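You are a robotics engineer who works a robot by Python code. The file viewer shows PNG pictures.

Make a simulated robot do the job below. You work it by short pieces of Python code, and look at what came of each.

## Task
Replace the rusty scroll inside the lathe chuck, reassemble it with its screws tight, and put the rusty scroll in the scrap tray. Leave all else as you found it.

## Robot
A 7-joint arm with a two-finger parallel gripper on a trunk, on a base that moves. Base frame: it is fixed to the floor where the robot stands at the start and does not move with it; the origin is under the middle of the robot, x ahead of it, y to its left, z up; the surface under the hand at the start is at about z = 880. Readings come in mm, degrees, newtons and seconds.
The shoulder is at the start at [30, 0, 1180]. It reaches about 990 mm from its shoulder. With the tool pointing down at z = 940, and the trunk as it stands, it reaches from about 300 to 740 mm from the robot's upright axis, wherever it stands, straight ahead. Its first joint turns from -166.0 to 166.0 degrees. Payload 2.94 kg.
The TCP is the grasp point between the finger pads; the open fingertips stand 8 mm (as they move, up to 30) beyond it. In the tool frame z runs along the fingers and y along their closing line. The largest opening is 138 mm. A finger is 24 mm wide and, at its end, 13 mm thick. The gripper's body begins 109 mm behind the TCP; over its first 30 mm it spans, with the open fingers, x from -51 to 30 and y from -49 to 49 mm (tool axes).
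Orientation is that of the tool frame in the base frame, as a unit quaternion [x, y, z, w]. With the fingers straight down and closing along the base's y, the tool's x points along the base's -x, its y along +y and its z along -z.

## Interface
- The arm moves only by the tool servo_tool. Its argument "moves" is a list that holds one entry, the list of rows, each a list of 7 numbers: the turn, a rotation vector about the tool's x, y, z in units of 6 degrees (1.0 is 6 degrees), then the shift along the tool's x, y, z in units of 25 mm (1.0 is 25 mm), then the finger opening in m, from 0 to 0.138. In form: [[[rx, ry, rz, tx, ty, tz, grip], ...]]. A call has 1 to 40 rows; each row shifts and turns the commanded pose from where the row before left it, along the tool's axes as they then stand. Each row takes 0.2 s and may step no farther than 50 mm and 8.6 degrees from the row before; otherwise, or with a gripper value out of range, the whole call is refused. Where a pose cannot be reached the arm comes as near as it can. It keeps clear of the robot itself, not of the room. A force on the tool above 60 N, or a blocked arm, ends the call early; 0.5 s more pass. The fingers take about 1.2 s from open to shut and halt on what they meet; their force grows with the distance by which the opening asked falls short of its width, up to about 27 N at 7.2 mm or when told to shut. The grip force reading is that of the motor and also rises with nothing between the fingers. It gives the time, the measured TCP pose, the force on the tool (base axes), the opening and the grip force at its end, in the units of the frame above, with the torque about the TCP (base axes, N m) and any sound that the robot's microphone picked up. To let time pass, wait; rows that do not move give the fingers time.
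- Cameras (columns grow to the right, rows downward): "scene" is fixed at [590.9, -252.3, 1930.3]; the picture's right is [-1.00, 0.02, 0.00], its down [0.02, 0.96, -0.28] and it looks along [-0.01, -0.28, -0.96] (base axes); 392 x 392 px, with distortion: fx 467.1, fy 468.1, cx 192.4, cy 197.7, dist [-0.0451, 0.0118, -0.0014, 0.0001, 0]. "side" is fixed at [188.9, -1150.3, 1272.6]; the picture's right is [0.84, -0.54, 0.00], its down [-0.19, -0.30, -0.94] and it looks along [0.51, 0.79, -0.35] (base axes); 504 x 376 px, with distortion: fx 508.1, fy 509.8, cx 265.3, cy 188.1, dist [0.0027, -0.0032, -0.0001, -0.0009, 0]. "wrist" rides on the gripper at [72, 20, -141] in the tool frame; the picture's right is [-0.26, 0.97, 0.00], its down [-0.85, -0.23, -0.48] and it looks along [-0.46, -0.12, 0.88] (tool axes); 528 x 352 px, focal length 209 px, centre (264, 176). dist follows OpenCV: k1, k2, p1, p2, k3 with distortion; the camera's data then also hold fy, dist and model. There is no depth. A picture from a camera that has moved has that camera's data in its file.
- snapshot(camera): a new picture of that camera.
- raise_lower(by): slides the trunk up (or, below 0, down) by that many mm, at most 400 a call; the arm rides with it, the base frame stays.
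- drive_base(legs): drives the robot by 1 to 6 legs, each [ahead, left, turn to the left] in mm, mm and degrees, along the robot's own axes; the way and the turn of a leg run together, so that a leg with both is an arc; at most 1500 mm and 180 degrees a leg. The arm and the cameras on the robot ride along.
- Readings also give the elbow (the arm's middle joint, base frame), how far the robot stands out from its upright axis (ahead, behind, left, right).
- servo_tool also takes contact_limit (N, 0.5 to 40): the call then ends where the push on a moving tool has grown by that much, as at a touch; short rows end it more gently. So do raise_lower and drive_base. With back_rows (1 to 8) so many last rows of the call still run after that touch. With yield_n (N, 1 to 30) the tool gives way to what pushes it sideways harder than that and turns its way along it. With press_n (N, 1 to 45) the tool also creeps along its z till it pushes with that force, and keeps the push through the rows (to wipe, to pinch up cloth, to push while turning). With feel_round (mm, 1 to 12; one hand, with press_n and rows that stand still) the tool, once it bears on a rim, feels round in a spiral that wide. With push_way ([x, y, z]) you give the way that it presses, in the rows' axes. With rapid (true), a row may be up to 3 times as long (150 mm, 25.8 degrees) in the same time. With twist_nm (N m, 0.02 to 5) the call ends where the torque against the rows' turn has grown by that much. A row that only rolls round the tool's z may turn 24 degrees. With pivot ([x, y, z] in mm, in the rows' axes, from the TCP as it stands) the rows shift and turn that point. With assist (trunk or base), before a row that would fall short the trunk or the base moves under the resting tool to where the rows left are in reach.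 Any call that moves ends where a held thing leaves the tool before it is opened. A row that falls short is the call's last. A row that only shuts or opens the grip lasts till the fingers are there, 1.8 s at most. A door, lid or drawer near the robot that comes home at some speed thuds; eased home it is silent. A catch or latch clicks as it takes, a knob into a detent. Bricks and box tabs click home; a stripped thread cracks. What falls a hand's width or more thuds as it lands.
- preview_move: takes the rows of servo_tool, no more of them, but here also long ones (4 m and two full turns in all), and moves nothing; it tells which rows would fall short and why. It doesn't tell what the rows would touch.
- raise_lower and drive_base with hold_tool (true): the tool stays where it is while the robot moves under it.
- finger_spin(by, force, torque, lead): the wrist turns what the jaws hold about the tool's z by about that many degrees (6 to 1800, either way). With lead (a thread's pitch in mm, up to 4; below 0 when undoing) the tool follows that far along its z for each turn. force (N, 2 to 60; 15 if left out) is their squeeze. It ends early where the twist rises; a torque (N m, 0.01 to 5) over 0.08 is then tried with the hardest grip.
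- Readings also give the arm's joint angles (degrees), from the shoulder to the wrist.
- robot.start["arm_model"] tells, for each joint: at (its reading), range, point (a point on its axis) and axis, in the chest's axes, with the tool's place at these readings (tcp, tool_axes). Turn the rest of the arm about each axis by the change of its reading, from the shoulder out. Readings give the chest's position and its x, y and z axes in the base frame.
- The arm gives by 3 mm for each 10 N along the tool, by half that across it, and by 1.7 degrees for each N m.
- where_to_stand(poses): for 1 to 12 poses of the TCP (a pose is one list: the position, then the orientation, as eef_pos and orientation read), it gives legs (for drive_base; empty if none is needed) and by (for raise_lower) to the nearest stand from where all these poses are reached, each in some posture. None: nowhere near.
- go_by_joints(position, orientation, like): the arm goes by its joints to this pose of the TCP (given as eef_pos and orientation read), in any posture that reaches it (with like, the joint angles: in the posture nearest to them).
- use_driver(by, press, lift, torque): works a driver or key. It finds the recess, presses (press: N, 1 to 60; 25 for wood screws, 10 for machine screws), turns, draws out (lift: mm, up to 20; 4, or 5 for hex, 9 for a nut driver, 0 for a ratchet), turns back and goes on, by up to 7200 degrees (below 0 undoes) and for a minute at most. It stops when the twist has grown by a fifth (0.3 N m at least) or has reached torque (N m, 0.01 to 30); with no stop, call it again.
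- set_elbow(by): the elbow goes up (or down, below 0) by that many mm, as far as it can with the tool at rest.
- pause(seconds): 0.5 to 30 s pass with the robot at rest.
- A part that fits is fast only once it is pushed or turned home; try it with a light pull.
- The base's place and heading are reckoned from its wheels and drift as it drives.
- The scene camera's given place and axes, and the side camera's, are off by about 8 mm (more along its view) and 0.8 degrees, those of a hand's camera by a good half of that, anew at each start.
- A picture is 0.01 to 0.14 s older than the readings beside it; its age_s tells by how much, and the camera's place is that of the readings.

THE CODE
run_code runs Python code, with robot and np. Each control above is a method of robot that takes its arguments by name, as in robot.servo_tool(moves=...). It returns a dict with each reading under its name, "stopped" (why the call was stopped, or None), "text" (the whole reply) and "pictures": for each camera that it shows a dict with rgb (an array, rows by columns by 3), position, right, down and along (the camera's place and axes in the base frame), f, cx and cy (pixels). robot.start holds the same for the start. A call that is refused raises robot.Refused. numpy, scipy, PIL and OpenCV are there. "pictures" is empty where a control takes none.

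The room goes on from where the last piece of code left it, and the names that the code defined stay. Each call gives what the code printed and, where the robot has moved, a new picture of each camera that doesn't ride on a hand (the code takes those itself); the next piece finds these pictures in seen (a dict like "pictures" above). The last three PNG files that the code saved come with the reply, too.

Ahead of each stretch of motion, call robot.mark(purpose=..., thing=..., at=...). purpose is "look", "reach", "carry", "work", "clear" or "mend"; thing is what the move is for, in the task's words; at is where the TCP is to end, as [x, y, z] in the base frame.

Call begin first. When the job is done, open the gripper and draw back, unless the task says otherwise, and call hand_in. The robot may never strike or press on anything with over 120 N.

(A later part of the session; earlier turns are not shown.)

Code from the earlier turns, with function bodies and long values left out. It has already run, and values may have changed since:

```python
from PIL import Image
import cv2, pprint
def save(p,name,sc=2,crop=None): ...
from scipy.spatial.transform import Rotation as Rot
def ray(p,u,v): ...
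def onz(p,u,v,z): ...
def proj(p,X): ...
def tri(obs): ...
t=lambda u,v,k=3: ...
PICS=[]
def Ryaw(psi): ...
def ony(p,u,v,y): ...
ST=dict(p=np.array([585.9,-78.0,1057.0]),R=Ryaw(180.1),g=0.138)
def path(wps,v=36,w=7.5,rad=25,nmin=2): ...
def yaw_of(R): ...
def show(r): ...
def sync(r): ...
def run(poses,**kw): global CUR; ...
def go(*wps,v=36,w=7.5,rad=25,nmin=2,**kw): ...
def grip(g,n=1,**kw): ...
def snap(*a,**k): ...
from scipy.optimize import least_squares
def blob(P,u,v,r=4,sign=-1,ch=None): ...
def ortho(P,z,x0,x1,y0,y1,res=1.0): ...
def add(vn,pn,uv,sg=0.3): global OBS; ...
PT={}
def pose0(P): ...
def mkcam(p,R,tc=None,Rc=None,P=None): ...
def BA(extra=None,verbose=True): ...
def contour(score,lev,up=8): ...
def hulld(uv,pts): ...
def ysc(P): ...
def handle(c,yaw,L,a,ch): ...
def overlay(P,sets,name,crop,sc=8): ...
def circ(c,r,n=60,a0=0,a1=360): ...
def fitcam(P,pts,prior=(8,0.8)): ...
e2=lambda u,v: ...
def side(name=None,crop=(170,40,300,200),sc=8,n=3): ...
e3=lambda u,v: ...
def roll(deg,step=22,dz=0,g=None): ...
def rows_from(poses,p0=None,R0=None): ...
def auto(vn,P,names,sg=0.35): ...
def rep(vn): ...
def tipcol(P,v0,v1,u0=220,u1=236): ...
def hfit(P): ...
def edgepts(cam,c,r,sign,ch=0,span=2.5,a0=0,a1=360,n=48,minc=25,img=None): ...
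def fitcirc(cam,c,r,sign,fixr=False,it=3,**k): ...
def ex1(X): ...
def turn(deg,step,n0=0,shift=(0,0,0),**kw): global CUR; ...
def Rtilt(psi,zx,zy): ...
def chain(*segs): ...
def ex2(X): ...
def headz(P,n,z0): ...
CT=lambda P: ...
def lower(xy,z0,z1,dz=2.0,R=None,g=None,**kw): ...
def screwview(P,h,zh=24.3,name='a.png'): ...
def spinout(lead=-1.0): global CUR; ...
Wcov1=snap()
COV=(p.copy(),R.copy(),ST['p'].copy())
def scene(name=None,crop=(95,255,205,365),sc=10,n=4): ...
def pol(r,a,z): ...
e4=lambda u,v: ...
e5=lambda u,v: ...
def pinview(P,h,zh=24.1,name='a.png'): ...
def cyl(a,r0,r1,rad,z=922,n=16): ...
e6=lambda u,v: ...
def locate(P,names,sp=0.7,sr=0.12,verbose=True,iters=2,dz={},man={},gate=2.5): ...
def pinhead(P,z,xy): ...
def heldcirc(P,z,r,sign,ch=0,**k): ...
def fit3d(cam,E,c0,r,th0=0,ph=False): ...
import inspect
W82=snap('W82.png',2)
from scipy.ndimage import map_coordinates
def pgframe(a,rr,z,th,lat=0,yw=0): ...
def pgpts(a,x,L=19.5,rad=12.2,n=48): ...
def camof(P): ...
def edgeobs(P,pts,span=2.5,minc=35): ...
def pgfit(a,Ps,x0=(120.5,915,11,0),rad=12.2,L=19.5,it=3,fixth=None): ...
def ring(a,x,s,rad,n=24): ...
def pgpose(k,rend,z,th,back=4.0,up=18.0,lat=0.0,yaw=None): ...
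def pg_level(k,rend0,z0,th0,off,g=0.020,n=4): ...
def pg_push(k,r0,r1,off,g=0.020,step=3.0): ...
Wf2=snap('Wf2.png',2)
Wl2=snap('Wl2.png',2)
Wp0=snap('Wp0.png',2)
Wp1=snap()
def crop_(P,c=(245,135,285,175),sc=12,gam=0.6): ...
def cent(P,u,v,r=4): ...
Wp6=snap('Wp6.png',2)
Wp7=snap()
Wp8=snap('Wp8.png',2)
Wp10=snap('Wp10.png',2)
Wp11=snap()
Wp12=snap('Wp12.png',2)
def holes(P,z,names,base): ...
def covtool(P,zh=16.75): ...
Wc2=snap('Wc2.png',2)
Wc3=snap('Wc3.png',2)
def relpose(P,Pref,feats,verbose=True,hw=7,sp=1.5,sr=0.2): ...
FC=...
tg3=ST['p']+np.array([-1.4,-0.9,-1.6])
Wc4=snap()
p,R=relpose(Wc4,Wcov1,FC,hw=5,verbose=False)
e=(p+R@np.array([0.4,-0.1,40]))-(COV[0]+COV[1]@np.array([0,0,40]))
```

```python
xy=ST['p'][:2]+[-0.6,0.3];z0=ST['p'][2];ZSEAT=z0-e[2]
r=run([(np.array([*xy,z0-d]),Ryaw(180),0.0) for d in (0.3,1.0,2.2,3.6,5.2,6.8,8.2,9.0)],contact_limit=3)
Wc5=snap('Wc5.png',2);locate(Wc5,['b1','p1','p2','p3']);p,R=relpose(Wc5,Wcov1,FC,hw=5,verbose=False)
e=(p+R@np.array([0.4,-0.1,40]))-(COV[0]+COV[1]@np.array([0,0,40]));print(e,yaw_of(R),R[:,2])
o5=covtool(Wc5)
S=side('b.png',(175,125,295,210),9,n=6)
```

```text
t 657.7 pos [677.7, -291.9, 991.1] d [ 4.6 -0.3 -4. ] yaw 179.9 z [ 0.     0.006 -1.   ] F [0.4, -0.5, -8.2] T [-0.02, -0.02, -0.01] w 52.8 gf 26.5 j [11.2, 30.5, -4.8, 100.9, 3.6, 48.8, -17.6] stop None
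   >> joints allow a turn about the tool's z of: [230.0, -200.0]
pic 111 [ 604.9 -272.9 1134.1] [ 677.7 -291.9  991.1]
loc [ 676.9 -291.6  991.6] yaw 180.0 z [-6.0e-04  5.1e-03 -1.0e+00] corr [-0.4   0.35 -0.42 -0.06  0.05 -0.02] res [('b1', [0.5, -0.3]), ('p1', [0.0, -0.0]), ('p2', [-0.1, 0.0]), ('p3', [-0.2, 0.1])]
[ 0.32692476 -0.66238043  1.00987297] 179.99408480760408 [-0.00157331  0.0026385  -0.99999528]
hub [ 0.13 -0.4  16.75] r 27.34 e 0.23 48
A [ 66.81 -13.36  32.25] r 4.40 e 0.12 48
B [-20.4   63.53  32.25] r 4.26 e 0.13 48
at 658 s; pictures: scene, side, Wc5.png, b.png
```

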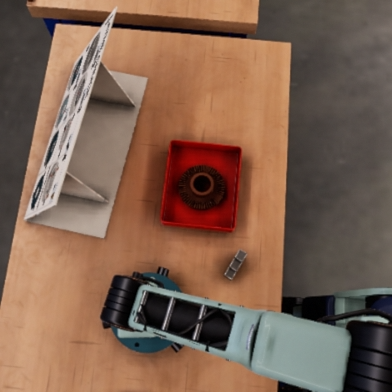

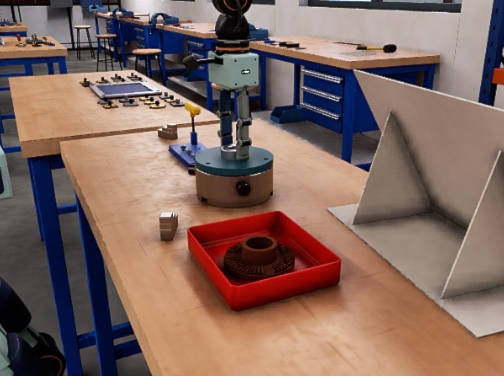

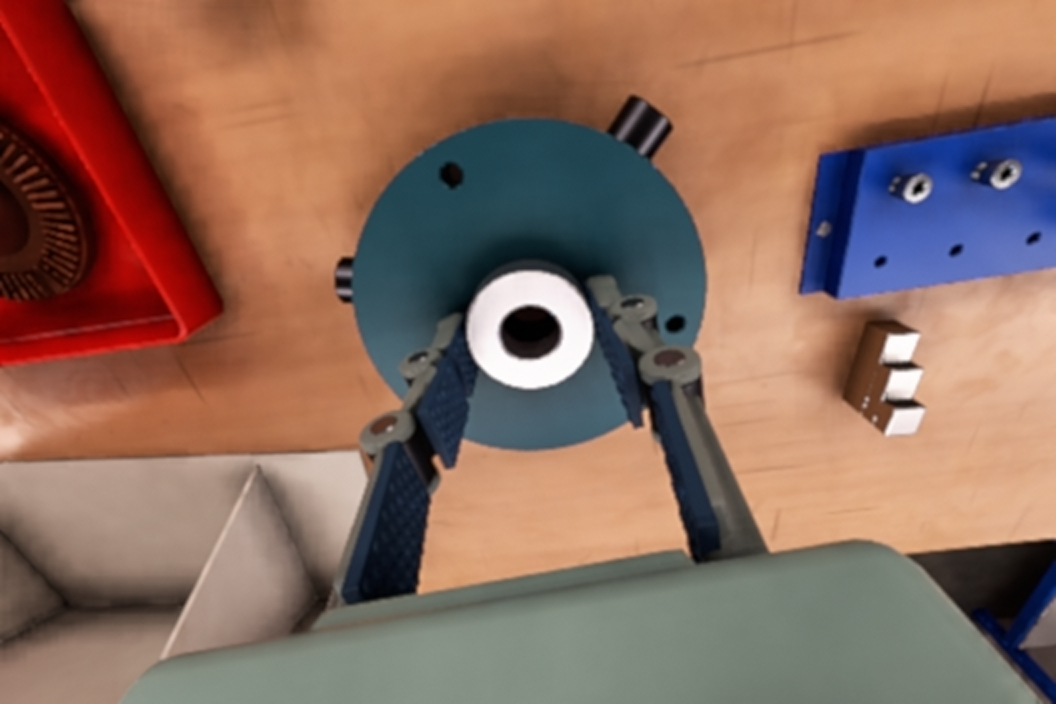

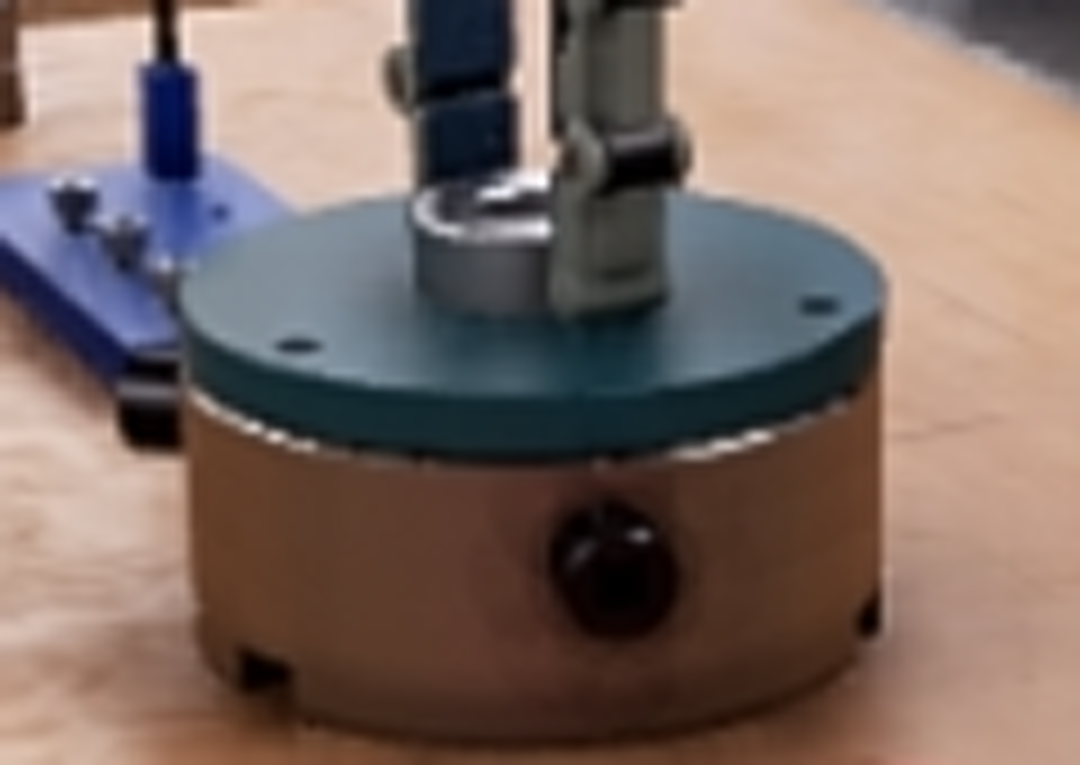

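```python
xy=ST['p'][:2]+[-0.3,0.65];z0=ST['p'][2]
r=run([(np.array([*xy,z0-d]),Ryaw(179.88),0.0) for d in (0.0,0.2,1.0,2.2,3.4,4.6,4.6)])
Wc6=snap('Wc6.png',2);locate(Wc6,['b1','p1','p2','p3']);p,R=relpose(Wc6,Wcov1,FC,hw=5,verbose=False)
e=(p+R@np.array([0.4,-0.1,40]))-(COV[0]+COV[1]@np.array([0,0,40]));print(e,yaw_of(R),R[:,2])
Wc6['cam']=mkcam(p,R,P=Wc6)
holes(Wc6,958.8,['sA','sB'],PT);print(fitcirc(Wc6['cam'],PT['hub'],27.5,1,span=4))
S=side('b.png',(175,125,295,210),9,n=6)
Image.fromarray(np.vstack([np.hstack([crop_(P,c,22,0.45) for P in (Wcov1,Wc6)]) for c in ((214,76,238,98),(326,151,350,173))])).save('a.png')
```

```text
t 659.2 pos [676.2, -290.0, 990.6] d [3.4 1.  0.1] yaw 179.9 z [ 0.     0.006 -1.   ] F [-0.4, 0.1, -2.5] T [0.28, 0.0, 0.12] w 52.8 gf 26.7 j [11.1, 30.6, -4.7, 101.2, 3.6, 48.3, -17.4] stop None
   >> joints allow a turn about the tool's z of: [230.0, -200.0]
pic 112 [ 604.7 -271.7 1131.7] [ 676.2 -290.   990.6]
loc [ 676.1 -290.2  989.9] yaw 179.9 z [-0.0011  0.0039 -1.    ] corr [-0.32  0.25 -0.73 -0.12  0.05 -0.01] res [('b1', [1.2, -0.0]), ('p1', [-0.0, -0.2]), ('p2', [-0.2, -0.0]), ('p3', [-0.2, 0.0])]
[-0.55887897  0.62898114 -0.83740424] 179.94352350601315 [-5.53380211e-04  1.00399410e-03 -9.99999343e-01]
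sA [ 609.46 -303.08  958.8 ] r 4.41 e 0.11 48 [-1.03  0.96  0.  ]
sB [ 696.3  -226.62  958.8 ] r 4.24 e 0.12 48 [-1.93  0.21  0.  ]
(array([ 675.75719029, -290.21703056,  974.32527964]), np.float64(27.17510115837814), np.float64(0.21228321680624163), 48)
at 659 s; pictures: scene, side, Wc6.png, b.png, a.png
```

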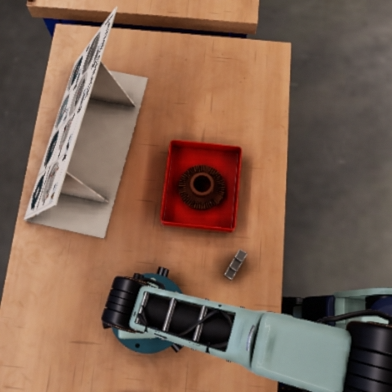

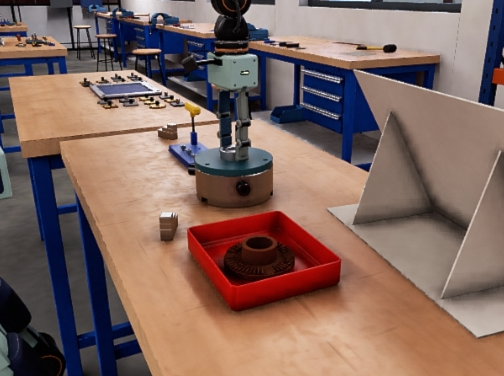

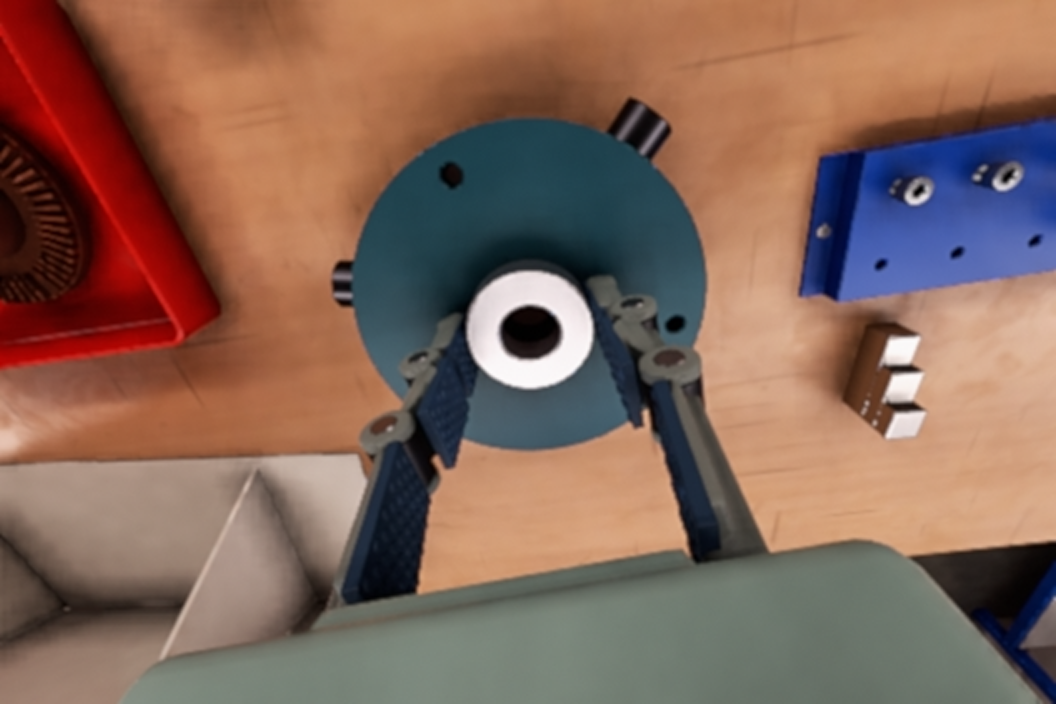

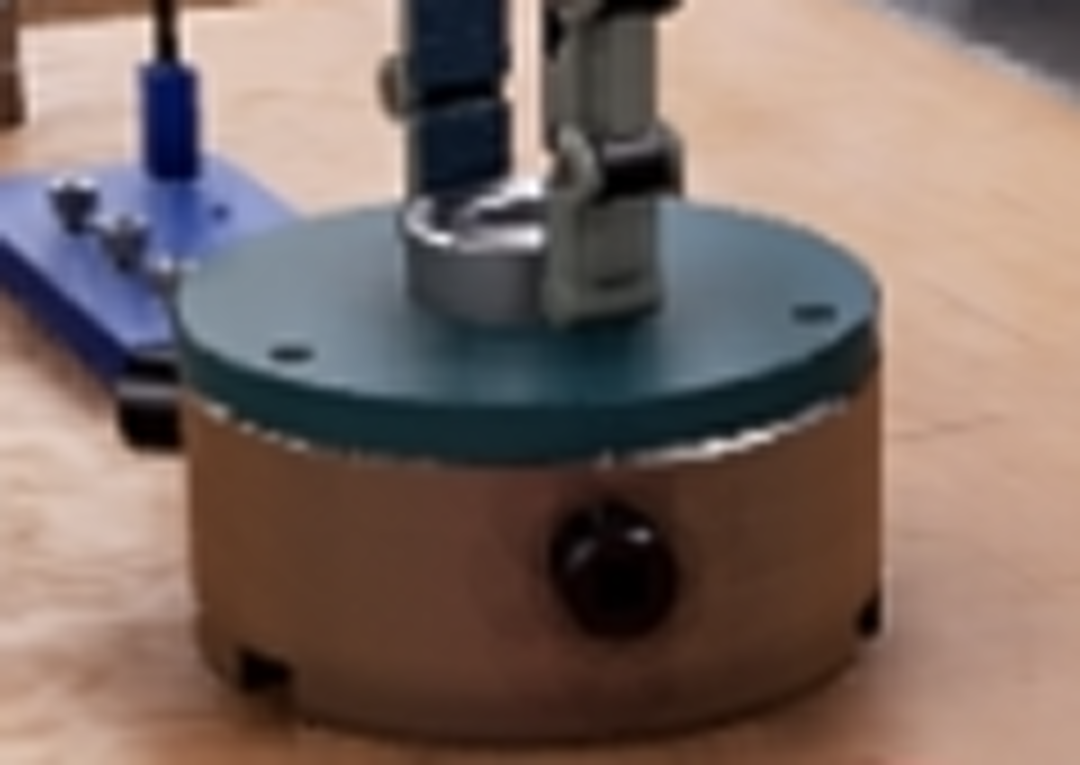

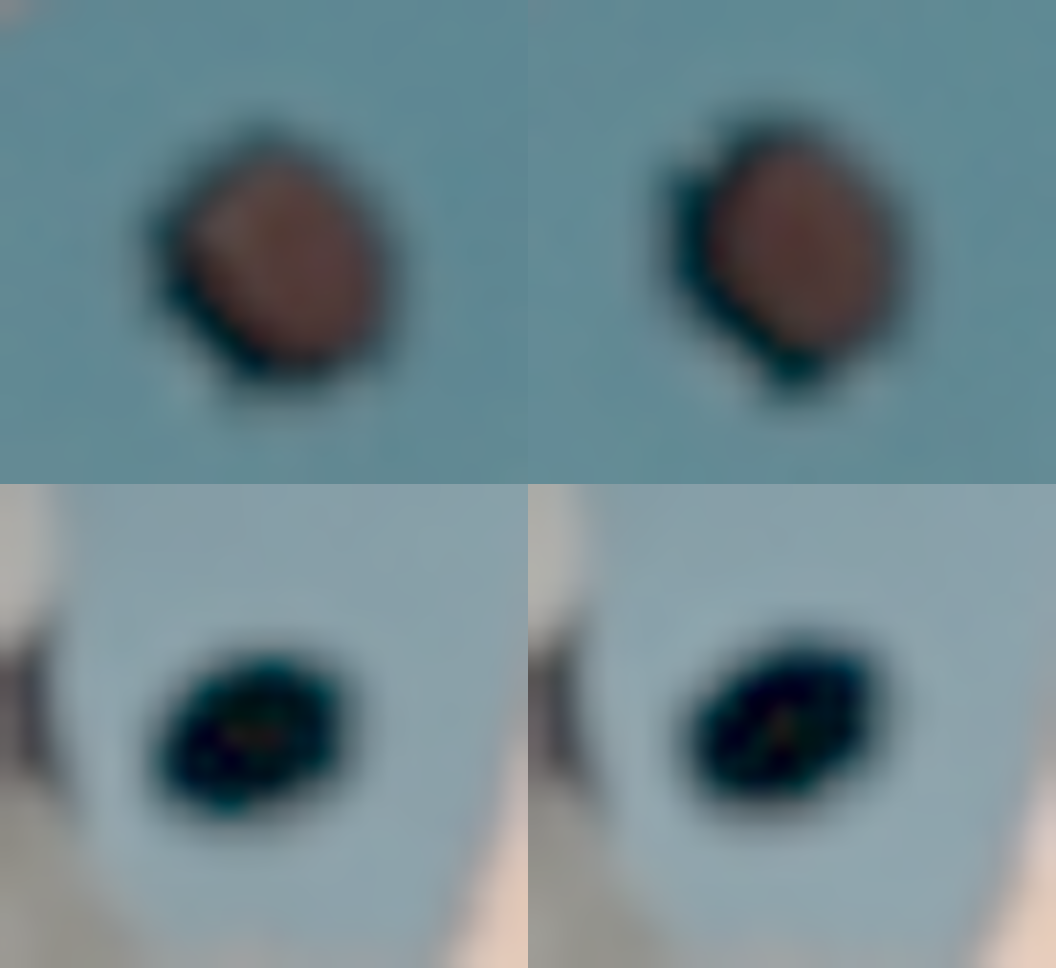

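```python
xy=ST['p'][:2]+[0.95,-0.75];z0=ST['p'][2]
r=run([(np.array([*xy,z0+0.3]),Ryaw(179.88),0.0)]*3)
def covcheck(P):
    locate(P,['b1','p1','p2','p3'],verbose=False);p,R=relpose(P,Wcov1,FC,hw=5,verbose=False);P['cam']=mkcam(p,R,P=P);P['pose']=(p,R)
    print('pose',p.round(2),'%.2f'%yaw_of(R),R[:,2].round(4))
    for k,z,rr_,sg,kw in (('sA',958.8,4.4,-1,dict(span=2.5,ch=1,minc=8)),('sB',958.8,4.4,-1,dict(span=2.5,ch=1,minc=8)),('hub',974.3,27.5,1,dict(span=4))):
        X=np.r_[PT[k][:2],z];print(k,(fitcirc(P['cam'],X,rr_,sg,**kw)[0]-fitcirc(Wcov1['cam'],X,rr_,sg,**kw)[0]).round(2))
    return p,R
Wcov1['cam']=mkcam(COV[0],COV[1],P=Wcov1)
Wc7=snap();p,R=covcheck(Wc7)
S=side('b.png',(175,125,295,210),9,n=6)
```

```text
t 659.9 pos [676.6, -290.2, 990.7] d [ 2.9  1.5 -0.1] yaw 179.9 z [ 0.     0.006 -1.   ] F [-0.6, 0.1, -3.0] T [-0.11, 0.07, -0.01] w 52.8 gf 25.9 j [11.1, 30.8, -4.8, 100.9, 3.6, 48.6, -17.5] stop None
   >> mean force: [-1.52, 0.66, -2.93]
   >> joints allow a turn about the tool's z of: [230.0, -200.0]
pic 113 [ 605.4 -271.8 1131. ] [ 676.6 -290.2  990.7]
pose [ 677.38 -290.88  990.38] 179.98 [-0.0035  0.0014 -1.    ]
sA [ 0.18 -0.48  0.  ]
sB [ 0.08 -0.18  0.  ]
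hub [ 0.23 -0.2   0.  ]
at 660 s; pictures: scene, side, b.png
```

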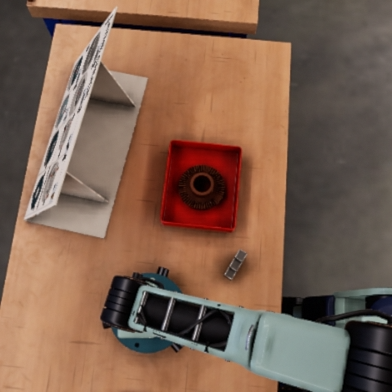

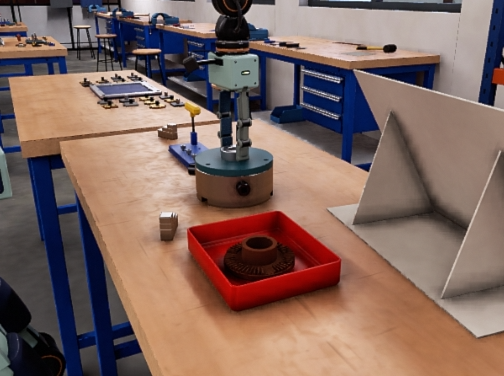

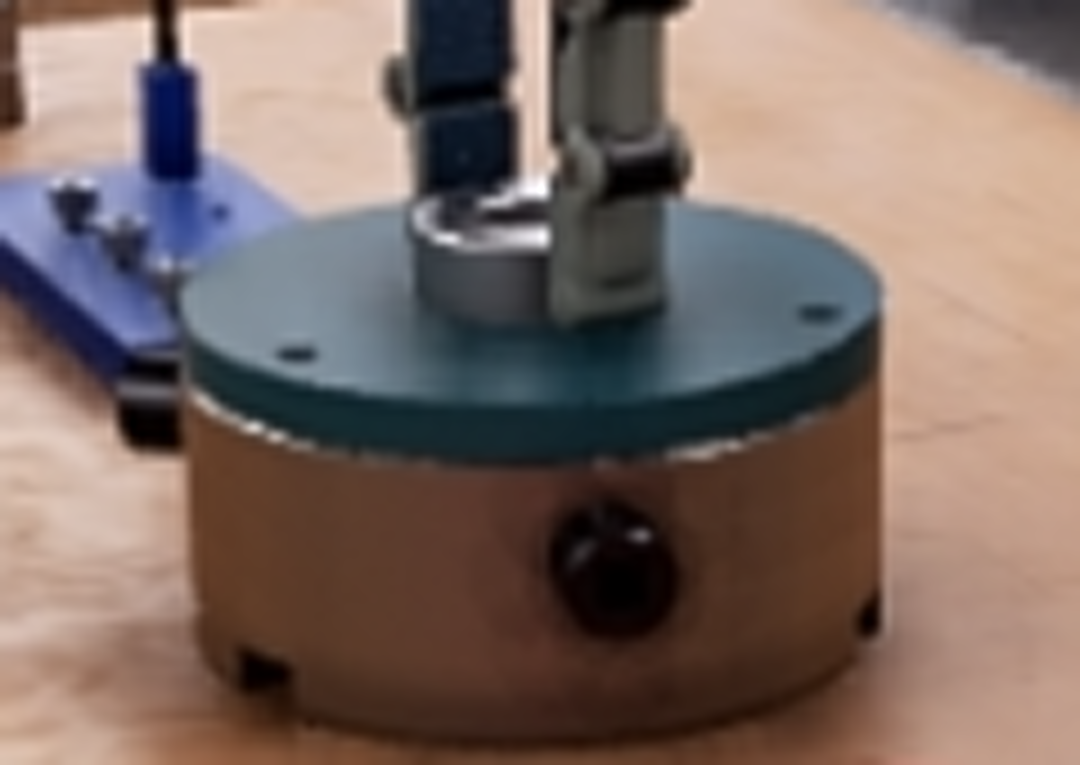

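```python
robot.mark(purpose="clear", thing="cover", at=[676.8,-290.6,1030])
q0=ST['p'].copy();Rq=ST['R'].copy()
r=run([(q0+[-0.1,0.1,-1.0],Rq,0.0),(q0+[-0.1,0.1,-1.0],Rq,0.057),(q0+[-0.1,0.1,-0.5],Rq,0.063),(q0+[-0.1,0.1,0],Rq,0.063)])
Wc8=snap();p,R=covcheck(Wc8)
holes(Wc8,958.8,['sC'],PT)
print(ST['p'],p)
for n in ['W5','W6','W7','W8','W9']:
    P=globals()[n];print(n,P.get('cp'),P.get('w'),P.get('j'))
print([(i,P['cp'].round(1).tolist(),round(yaw_of(P['cR'])),P['w'],P['j'][6]) for i,P in enumerate(PICS) if 'cp' in P and i<40])
```

```text
t 661.5 pos [675.5, -289.8, 989.0] d [ 1.9  1.8 -1.8] yaw 180.0 z [ 0.     0.002 -1.   ] F [0.2, 0.2, 0.4] T [-0.03, 0.01, 0.01] w 63.8 gf 0.1 j [11.0, 30.7, -4.8, 101.4, 3.5, 48.0, -17.3] stop None
   >> joints allow a turn about the tool's z of: [230.0, -200.0]
pic 114 [ 602.9 -271.1 1129.5] [ 675.5 -289.8  989. ]
pose [ 676.09 -289.78  988.53] 180.02 [-0.001  -0.0011 -1.    ]
sA [ 0.11 -0.28  0.  ]
sB [-0.06  0.14  0.  ]
hub [ 0.19 -0.12  0.  ]
sC [ 720.62 -340.59  958.8 ] r 3.94 e 0.10 44 [-0.55  0.83  0.  ]
[ 673.62077422 -291.61080318  990.8       ] [ 676.09210082 -289.77718649  988.52755998]
W5 [ 699.8 -228.3 1095.5] 17.7 [39.0, 29.8, 43.1, 92.8, -21.0, 65.2, -171.1]
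W6 [ 698.41302756 -227.10462704 1093.        ] 17.7 [-3.4, 24.8, -13.9, 92.8, 6.5, 63.2, 107.9]
W7 [ 696.4 -225.9 1087. ] 17.7 [-3.5, 25.1, -13.8, 93.2, 6.5, 62.6, 107.7]
W8 [ 697.1 -225.8 1083.8] 17.7 [6.4, 24.6, -0.6, 94.0, 0.1, 61.2, 41.2]
W9 [ 697.2 -227.1 1085.5] 17.7 [32.2, 28.3, 34.1, 93.5, -17.3, 63.5, -125.5]
[(0, [585.9, -78.0, 1057.0], 180, 137.9, 16.0), (1, [730.0, 28.0, 1070.0], 84, 50.0, 114.4), (2, [738.7, 35.1, 1005.0], 84, 33.7, 114.9), (3, [738.7, 35.1, 1005.0], 84, 17.7, 114.9), (4, [698.5, -227.6, 1112.0], 84, 17.7, 86.8), (5, [699.8, -228.3, 1095.5], 0, 17.7, -171.1), (6, [698.4, -227.1, 1093.0], 60, 17.7, 107.9), (7, [696.4, -225.9, 1087.0], 60, 17.7, 107.7), (8, [697.1, -225.8, 1083.8], 132, 17.7, 41.2), (9, [697.2, -227.1, 1085.5], 312, 17.7, -125.5), (10, [720.8, -341.6, 1092.0], 50, 17.7, 103.5), (11, [717.7, -339.4, 1089.1], 125, 17.7, 34.3), (12, [720.9, -341.7, 1090.0], 125, 17.7, 34.1), (13, [720.6, -342.1, 1084.2], 194, 17.7, -29.7), (14, [721.5, -342.4, 1084.1], 324, 17.7, -148.0), (15, [610.3, -304.3, 1096.0], 100, 17.7, 60.2), (16, [610.3, -304.3, 1089.5], 100, 17.7, 59.5), (17, [610.2, -304.2, 1086.7], 105, 17.7, 54.5), (18, [738.9, 35.0, 1062.0], 264, 17.7, -53.8), (19, [738.9, 34.3, 1005.4], 264, 17.7, -52.6), (20, [698.2, -226.8, 1003.0], 125, 24.4, 42.4), (21, [698.6, -227.0, 989.0], 125, 22.4, 42.1), (22, [698.0, -227.3, 994.8], 6, 20.6, -166.9), (23, [697.0, -226.7, 999.0], 6, 12.8, -167.9), (24, [682.9, -85.7, 955.0], 300, 12.8, -90.9), (25, [681.5, -86.4, 935.5], 300, 11.4, -89.9), (26, [610.5, -304.0, 1002.0], 150, 22.6, 10.5), (27, [610.5, -304.0, 990.5], 150, 20.6, 10.1), (28, [609.8, -304.7, 1000.6], 1, 11.7, -166.1), (29, [687.6, -44.0, 958.0], 300, 11.7, -78.0), (30, [686.6, -43.9, 935.2], 300, 11.7, -77.1), (31, [721.2, -341.4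, 1002.0], 150, 23.0, 17.4), (32, [721.2, -341.4, 990.2], 150, 21.0, 17.4), (33, [721.0, -340.6, 1001.5], 350, 11.6, -168.8), (34, [692.3, -2.2, 958.0], 350, 11.6, -128.7), (35, [690.6, -0.9, 934.7], 350, 11.6, -127.6), (36, [676.6, -290.8, 1012.0], 180, 69.9, -13.6), (37, [676.6, -290.8, 990.5], 180, 52.7, -13.6), (38, [676.6, -290.8, 1030.0], 180, 52.7, -13.7), (39, [554.0, 124.4, 925.3], 180, 52.7, 47.4)]
at 662 s; pictures: scene, side
```

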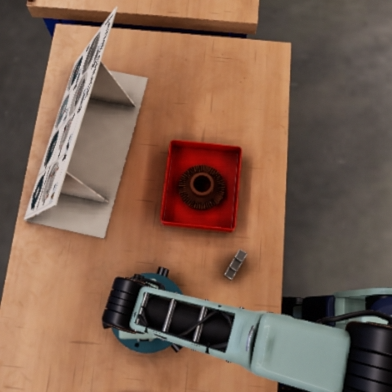

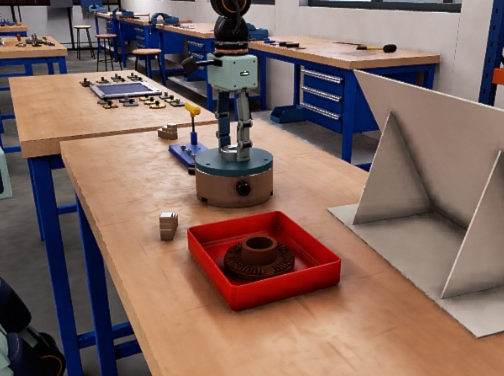

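```python
ST['p']=ST['p']+0.85*(p-ST['p'])
q=PT['h1'];g0=np.array([q[0],q[1],935.3])
robot.mark(purpose="reach", thing="screw", at=g0.round(1).tolist())
r=go((np.array([*ST['p'][:2],1022]),None,63),([q[0],q[1]-10,1012],290,23),(g0+[0,0,34],300,22),(g0,300,22),v=30,w=8,rad=26)
Ws0=snap('Ws0.png',2);p,R=locate(Ws0,['b1','p1','p2','p3','b2','hub'])
def shead(P,xy,z): return fitcirc(P['cam'],[*xy,z],6.6,1,span=2.5,ch=0)
c=shead(Ws0,q[:2],910.7);print(c,q)
screwview(Ws0,q)
```

```text
t 665.7 pos [684.5, -88.0, 935.9] d [ 1.6 -2.3  0.6] yaw 300.3 z [-0.004  0.009 -1.   ] F [-0.9, -0.1, -0.3] T [-0.01, -0.01, -0.01] w 22.1 gf 0.1 j [8.0, 37.8, 21.9, 103.1, -18.8, 42.7, -96.5] stop None
   >> joints allow a turn about the tool's z of: [330.0, -110.0]
pic 115 [ 703.7 -161.  1076.2] [684.5 -88.  935.9]
loc [683.3 -88.2 935.2] yaw 300.3 z [-0.0032  0.0091 -1.    ] corr [-1.11 -0.49 -0.7  -0.03  0.03  0.03] res [('b1', [-0.2, -0.0]), ('p1', [0.2, 0.1]), ('p2', [0.0, -0.1]), ('p3', [0.2, -0.1])]
(array([682.07185867, -87.51616219, 910.7       ]), np.float64(6.964967067826808), np.float64(0.10259007222470462), 48) [682.9065687  -85.73368777 894.88026427]
at 666 s; pictures: scene, side, Ws0.png, a.png
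```

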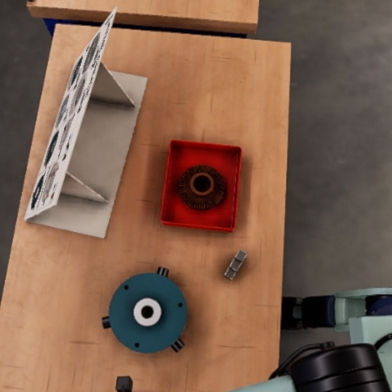

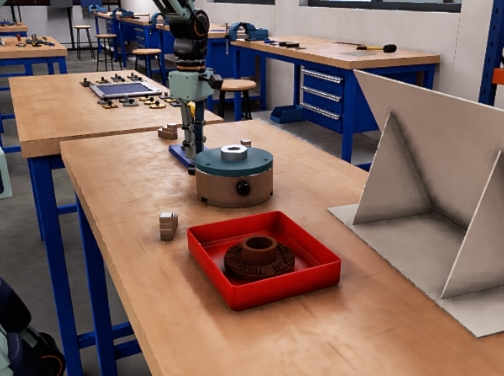

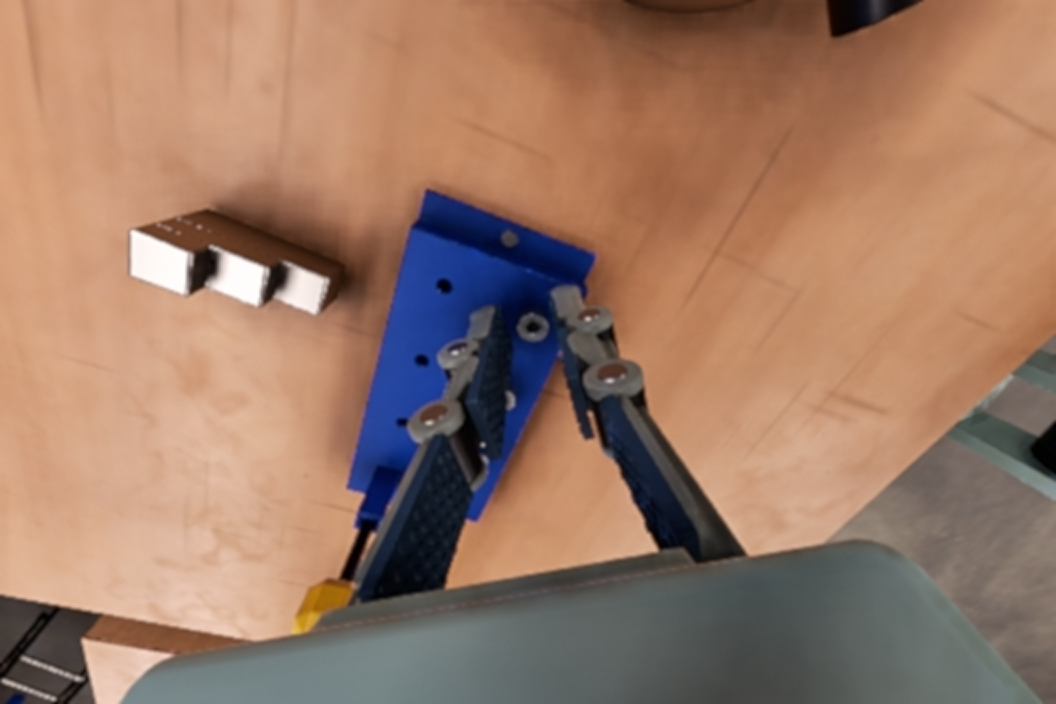

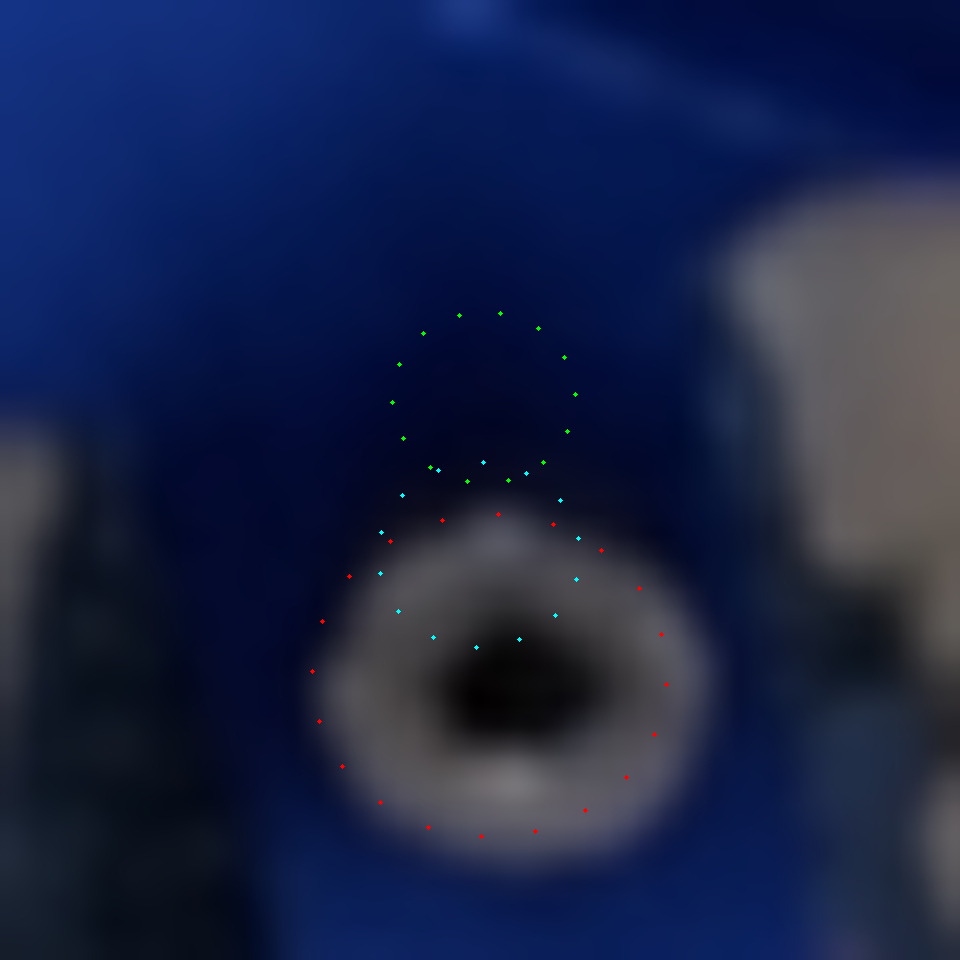

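```python
def headtri(k,Ps):
    X=np.r_[PT[k][:2],910.7]
    for _ in range(2):
        ob=[]
        for P in Ps:
            uv=proj(P['cam'],X)[0]
            if not(10<uv[0]<518 and 10<uv[1]<270): continue
            try:
                c,rr_,e_,n_=fitcirc(P['cam'],X,6.8,1,span=2.5,ch=0)
            except Exception: continue
            if n_>=40 and e_<0.35 and 6<rr_<7.6: ob.append((P,proj(P['cam'],c)[0],(c-X)[:2].round(1)))
        so=least_squares(lambda x:np.concatenate([proj(P['cam'],x)[0]-uv for P,uv,_ in ob]),X,loss='soft_l1',f_scale=.4);X=so.x
    print(k,X.round(2),'lean',(X-PT[k])[:2].round(2),len(ob),so.fun.round(1));return X
Ps=[Wp0,Wp1,Wp6,Wp7,Wp10,Wp11,Wp12,Wp8,Wc7,W82,Wl2,Ws0]
HH={k:headtri(k,Ps) for k in ('h1','h2','h3')}
```

```text
h1 [682.19 -86.4  908.64] lean [-0.71 -0.66] 12 [-0.7  0.  -0.1 -0.1 -0.2 -0.1 -0.5 -0.  -0.1 -0.5  0.2 -0.3  0.1 -0.1
 -0.3 -0.4  0.2 -0.3 -2.2 -0.3  0.2 -0.5 -0.5  0.1]
h2 [686.9  -44.38 908.68] lean [-0.72 -0.39] 9 [-0.4  0.2  0.   0.   0.   0.3 -0.5 -0.5 -0.4 -0.3  0.2 -0.2  0.2 -0.1
 -0.3 -0.2  0.   0.1]
h3 [691.36  -1.75 908.86] lean [-0.95  0.49] 7 [-0.2  0.3  0.2  0.1  0.1  0.5 -0.4 -0.8 -0.8 -0.2  0.1  0.  -0.1 -0.1]
at 666 s; pictures: none, as the robot has not moved
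```

```python
ims=[]
for P,k in ((Wp1,'h1'),(Wp1,'h2'),(Wc7,'h1'),(Wc7,'h2'),(Wf2,'h1'),(Wl2,'h1')):
    X=HH[k];uv=proj(P['cam'],X)[0];c=(int(uv[0])-20,int(uv[1])-20,int(uv[0])+20,int(uv[1])+20)
    c=(max(c[0],0),c[1],min(c[2],528),c[3])
    overlay(P,[proj(P['cam'],circ(np.r_[X[:2],908.7],6.5,20)),proj(P['cam'],circ(np.r_[X[:2],910.7],6.5,20)),proj(P['cam'],circ(PT[k],4,14))],'t.png',c,12)
    im=np.array(Image.open('t.png'));im=np.pad(im,((0,480-im.shape[0]),(0,480-im.shape[1]),(0,0)));ims.append(im)
Image.fromarray(np.vstack([np.hstack(ims[:3]),np.hstack(ims[3:])])).save('a.png')
```

```text
at 666 s; pictures: t.png, a.png
```

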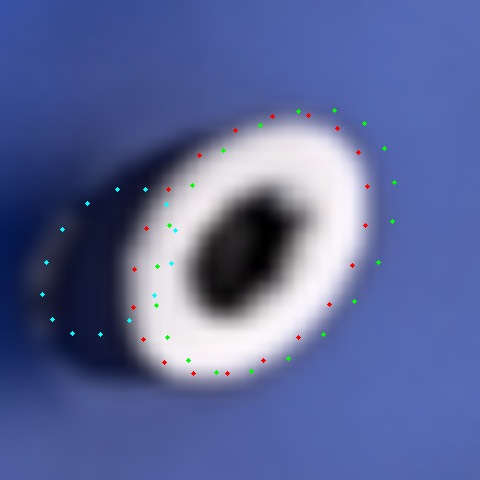

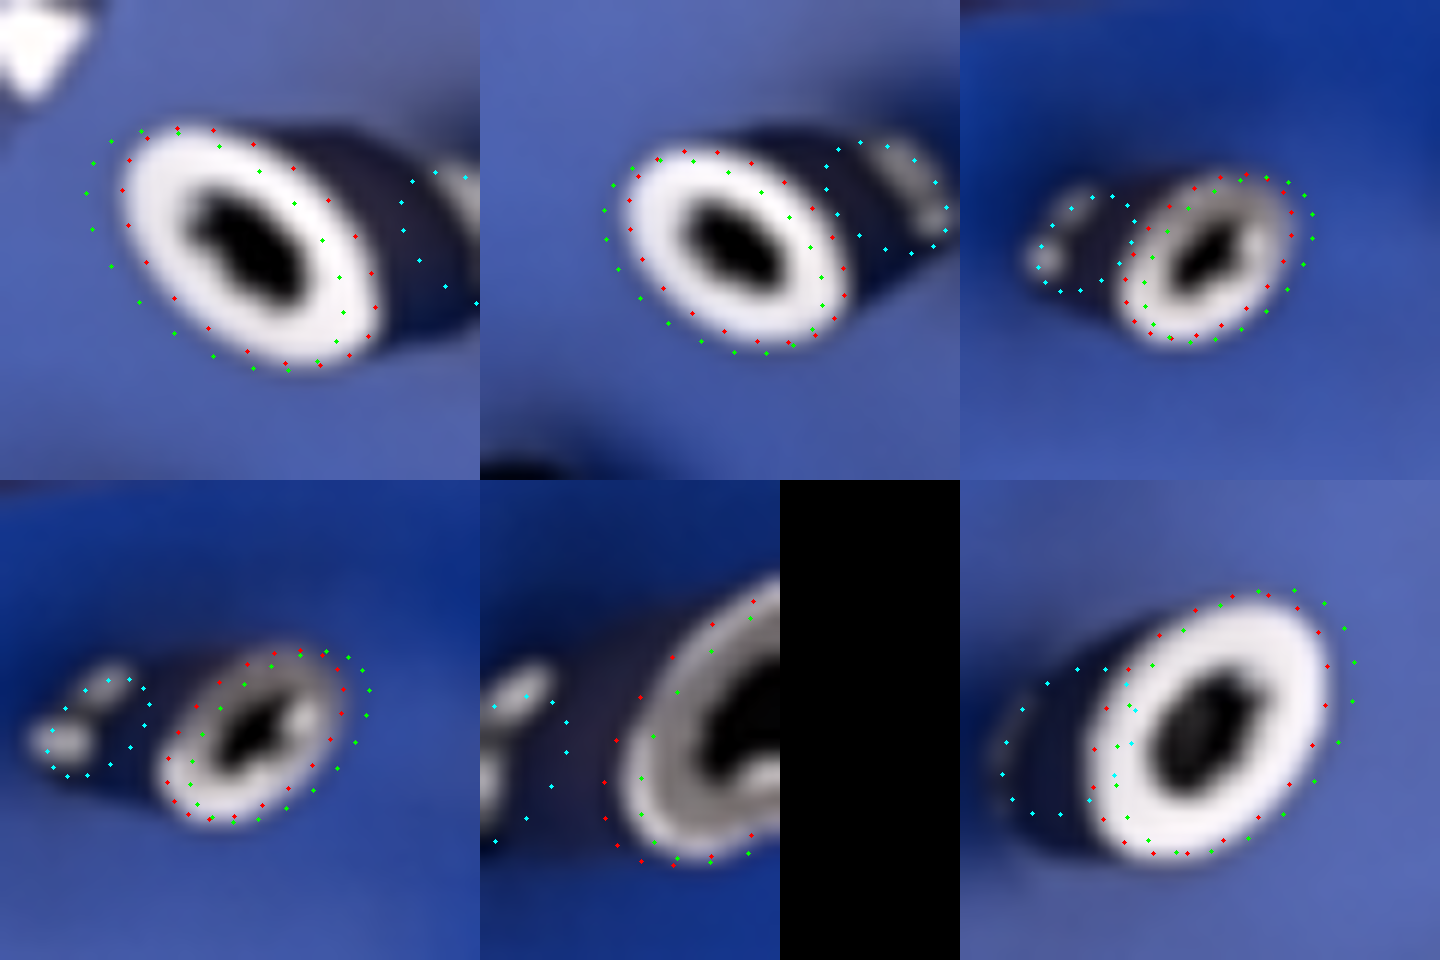

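```python
ST['p']=ST['p']+0.6*(p-ST['p'])
g0=np.array([682.4,-86.2,933.2])
r=run([(g0+[0,0,0.6],Ryaw(300),0.020),(g0,Ryaw(300),0.018)])
Ws1=snap();p,R=locate(Ws1,['b1','p1','p2','p3','b2'])
c=heldcirc(Ws1,p[2]-908.7,6.8,1,span=2.5);print(c)
print(R.T@(HH['h1']-p))
screwview(Ws1,q,p[2]-908.7)
```

```text
t 666.3 pos [683.4, -86.0, 934.3] d [1.  0.2 1.1] yaw 300.3 z [-0.001  0.01  -1.   ] F [-0.2, 0.3, -0.3] T [0.0, -0.02, 0.0] w 18.0 gf 0.0 j [7.8, 38.0, 21.8, 103.1, -19.0, 42.5, -96.2] stop None
   >> joints allow a turn about the tool's z of: [330.0, -110.0]
pic 116 [ 703.2 -159.5 1074.8] [683.4 -86.  934.3]
loc [683.  -86.6 933.7] yaw 300.2 z [-0.0018  0.0086 -1.    ] corr [-0.76 -0.65 -0.72 -0.03  0.02  0.03] res [('b1', [-0.3, -0.2]), ('p1', [0.2, 0.2]), ('p2', [0.2, -0.2]), ('p3', [0.1, -0.0])]
(array([-0.52480009,  0.77778786, 24.98014254]), np.float64(6.961551733659446), np.float64(0.14100176134820863), 44)
[-0.36602623  0.62814487 25.04679294]
at 666 s; pictures: scene, side, a.png
```

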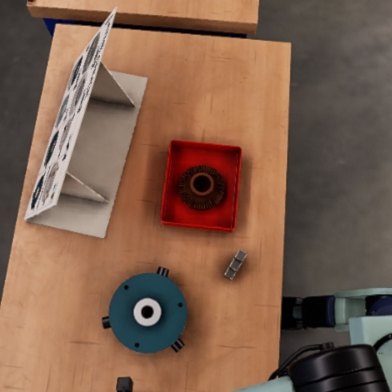

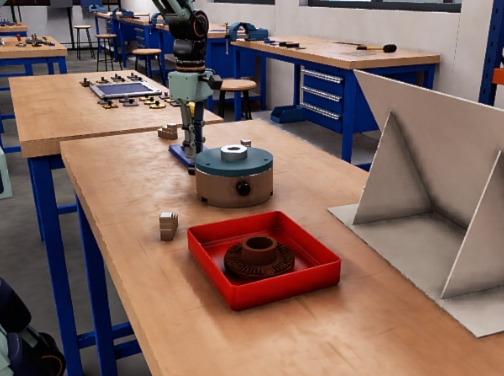

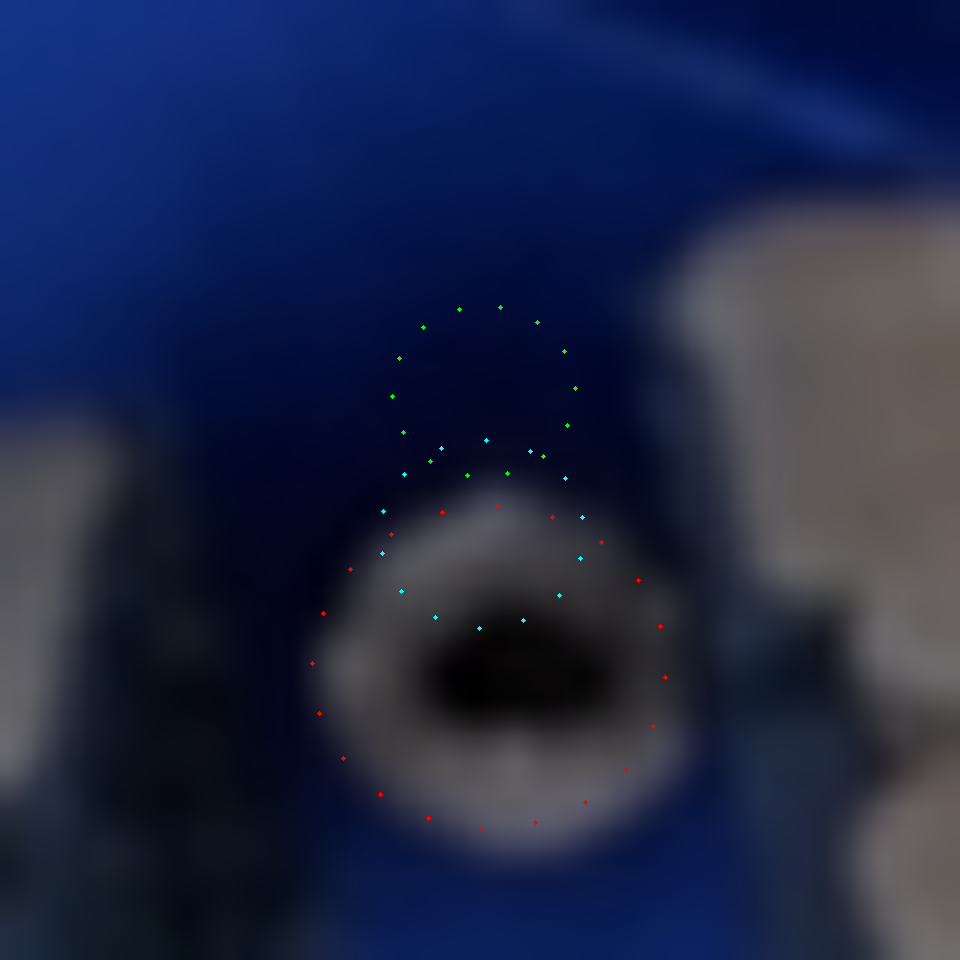

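```python
ST['R']=Rtilt(300.15,-0.001,0.005)
g1=ST['p']+np.array([-0.15,0.25,-0.5])
r=run([(g1,Ryaw(300),0.0)]*2)
Ws2=snap();p1_,R1_=locate(Ws2,['b1','p1','p2','p3','b2']);zh=p1_[2]-908.7
c=heldcirc(Ws2,zh,6.8,1,span=2.5);print(c)
ST['p']=ST['p']+0.7*(p1_-ST['p']);g1=ST['p'].copy()
h=np.r_[PT['sB'][:2],958.5]
robot.mark(purpose="carry", thing="screw", at=[*h[:2].round(1),995.0])
r=run(chain(lambda:path([(g1+[0,0,22],None,0)],v=11,nmin=2)[:-1],lambda:path([(g1+[0,-3,100],310,0),([h[0]-1,h[1]+8,1037],355,0),([h[0],h[1],1015],355,0)],v=26,rad=28)))
Ws3=snap('Ws3.png',2);p,R=locate(Ws3,['hub','b1','p1','p2','h1'])
c=heldcirc(Ws3,zh,6.8,1,span=2.5);print(c)
print('tip',p+R@np.array([c[0][0],0,zh+27.7]),'hole',h)
screwview(Ws3,h,zh)
S=side('b.png',(195,110,255,170),16,n=6)
```

```text
t 666.8 pos [683.5, -84.4, 934.4] d [1.2 1.5 1.7] yaw 300.3 z [-0.003 -0.001 -1.   ] F [-0.8, -0.1, 1.3] T [-0.01, 0.05, 0.01] w 11.6 gf 18.1 j [7.1, 38.0, 21.5, 103.0, -19.4, 42.8, -95.6] stop None
   >> joints allow a turn about the tool's z of: [330.0, -110.0]
pic 117 [ 704.6 -157.2 1074.7] [683.5 -84.4 934.4]
loc [683.5 -85.3 933.6] yaw 300.2 z [-2.5e-03 -9.0e-04 -1.0e+00] corr [-0.95 -0.55 -0.45 -0.02  0.02  0.03] res [('b1', [-0.2, -0.2]), ('p1', [0.2, 0.1]), ('p2', [0.1, -0.1]), ('p3', [0.1, -0.0])]
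(array([-0.33704457, -0.35350278, 24.89931234]), np.float64(6.758779446372213), np.float64(0.16487685302735855), 37)
t 670.3 pos [696.0, -226.4, 1017.5] d [-2.2  0.4  2.5] yaw 354.8 z [ 0.     0.002 -1.   ] F [-0.3, 0.5, -0.8] T [-0.01, -0.01, 0.0] w 11.6 gf 27.0 j [33.1, 33.7, 35.1, 98.2, -22.9, 55.4, -164.2] stop None
   >> joints allow a turn about the tool's z of: [360.0, -40.0]
pic 118 [ 767.4 -252.5 1158.2] [ 696.  -226.4 1017.5]
loc [ 697.2 -226.8 1015.9] yaw 355.0 z [ 7.e-04 -6.e-04 -1.e+00] corr [ 0.44 -0.5  -1.39 -0.04  0.01  0.09] res [('hub', [-0.1, -0.3]), ('b1', [-1.6, -0.2]), ('p1', [0.5, 0.2]), ('p2', [0.1, -0.1]), ('h1', [0.3, 0.1])]
(array([-1.87573958, -0.88309241, 24.89931234]), np.float64(5.529134771970997), np.float64(0.10487030225495708), 28)
tip [ 695.39324096 -226.67206911  963.333676  ] hole [ 698.2243577 -226.8275413  958.5      ]
at 670 s; pictures: scene, side, Ws3.png, a.png, b.png
```

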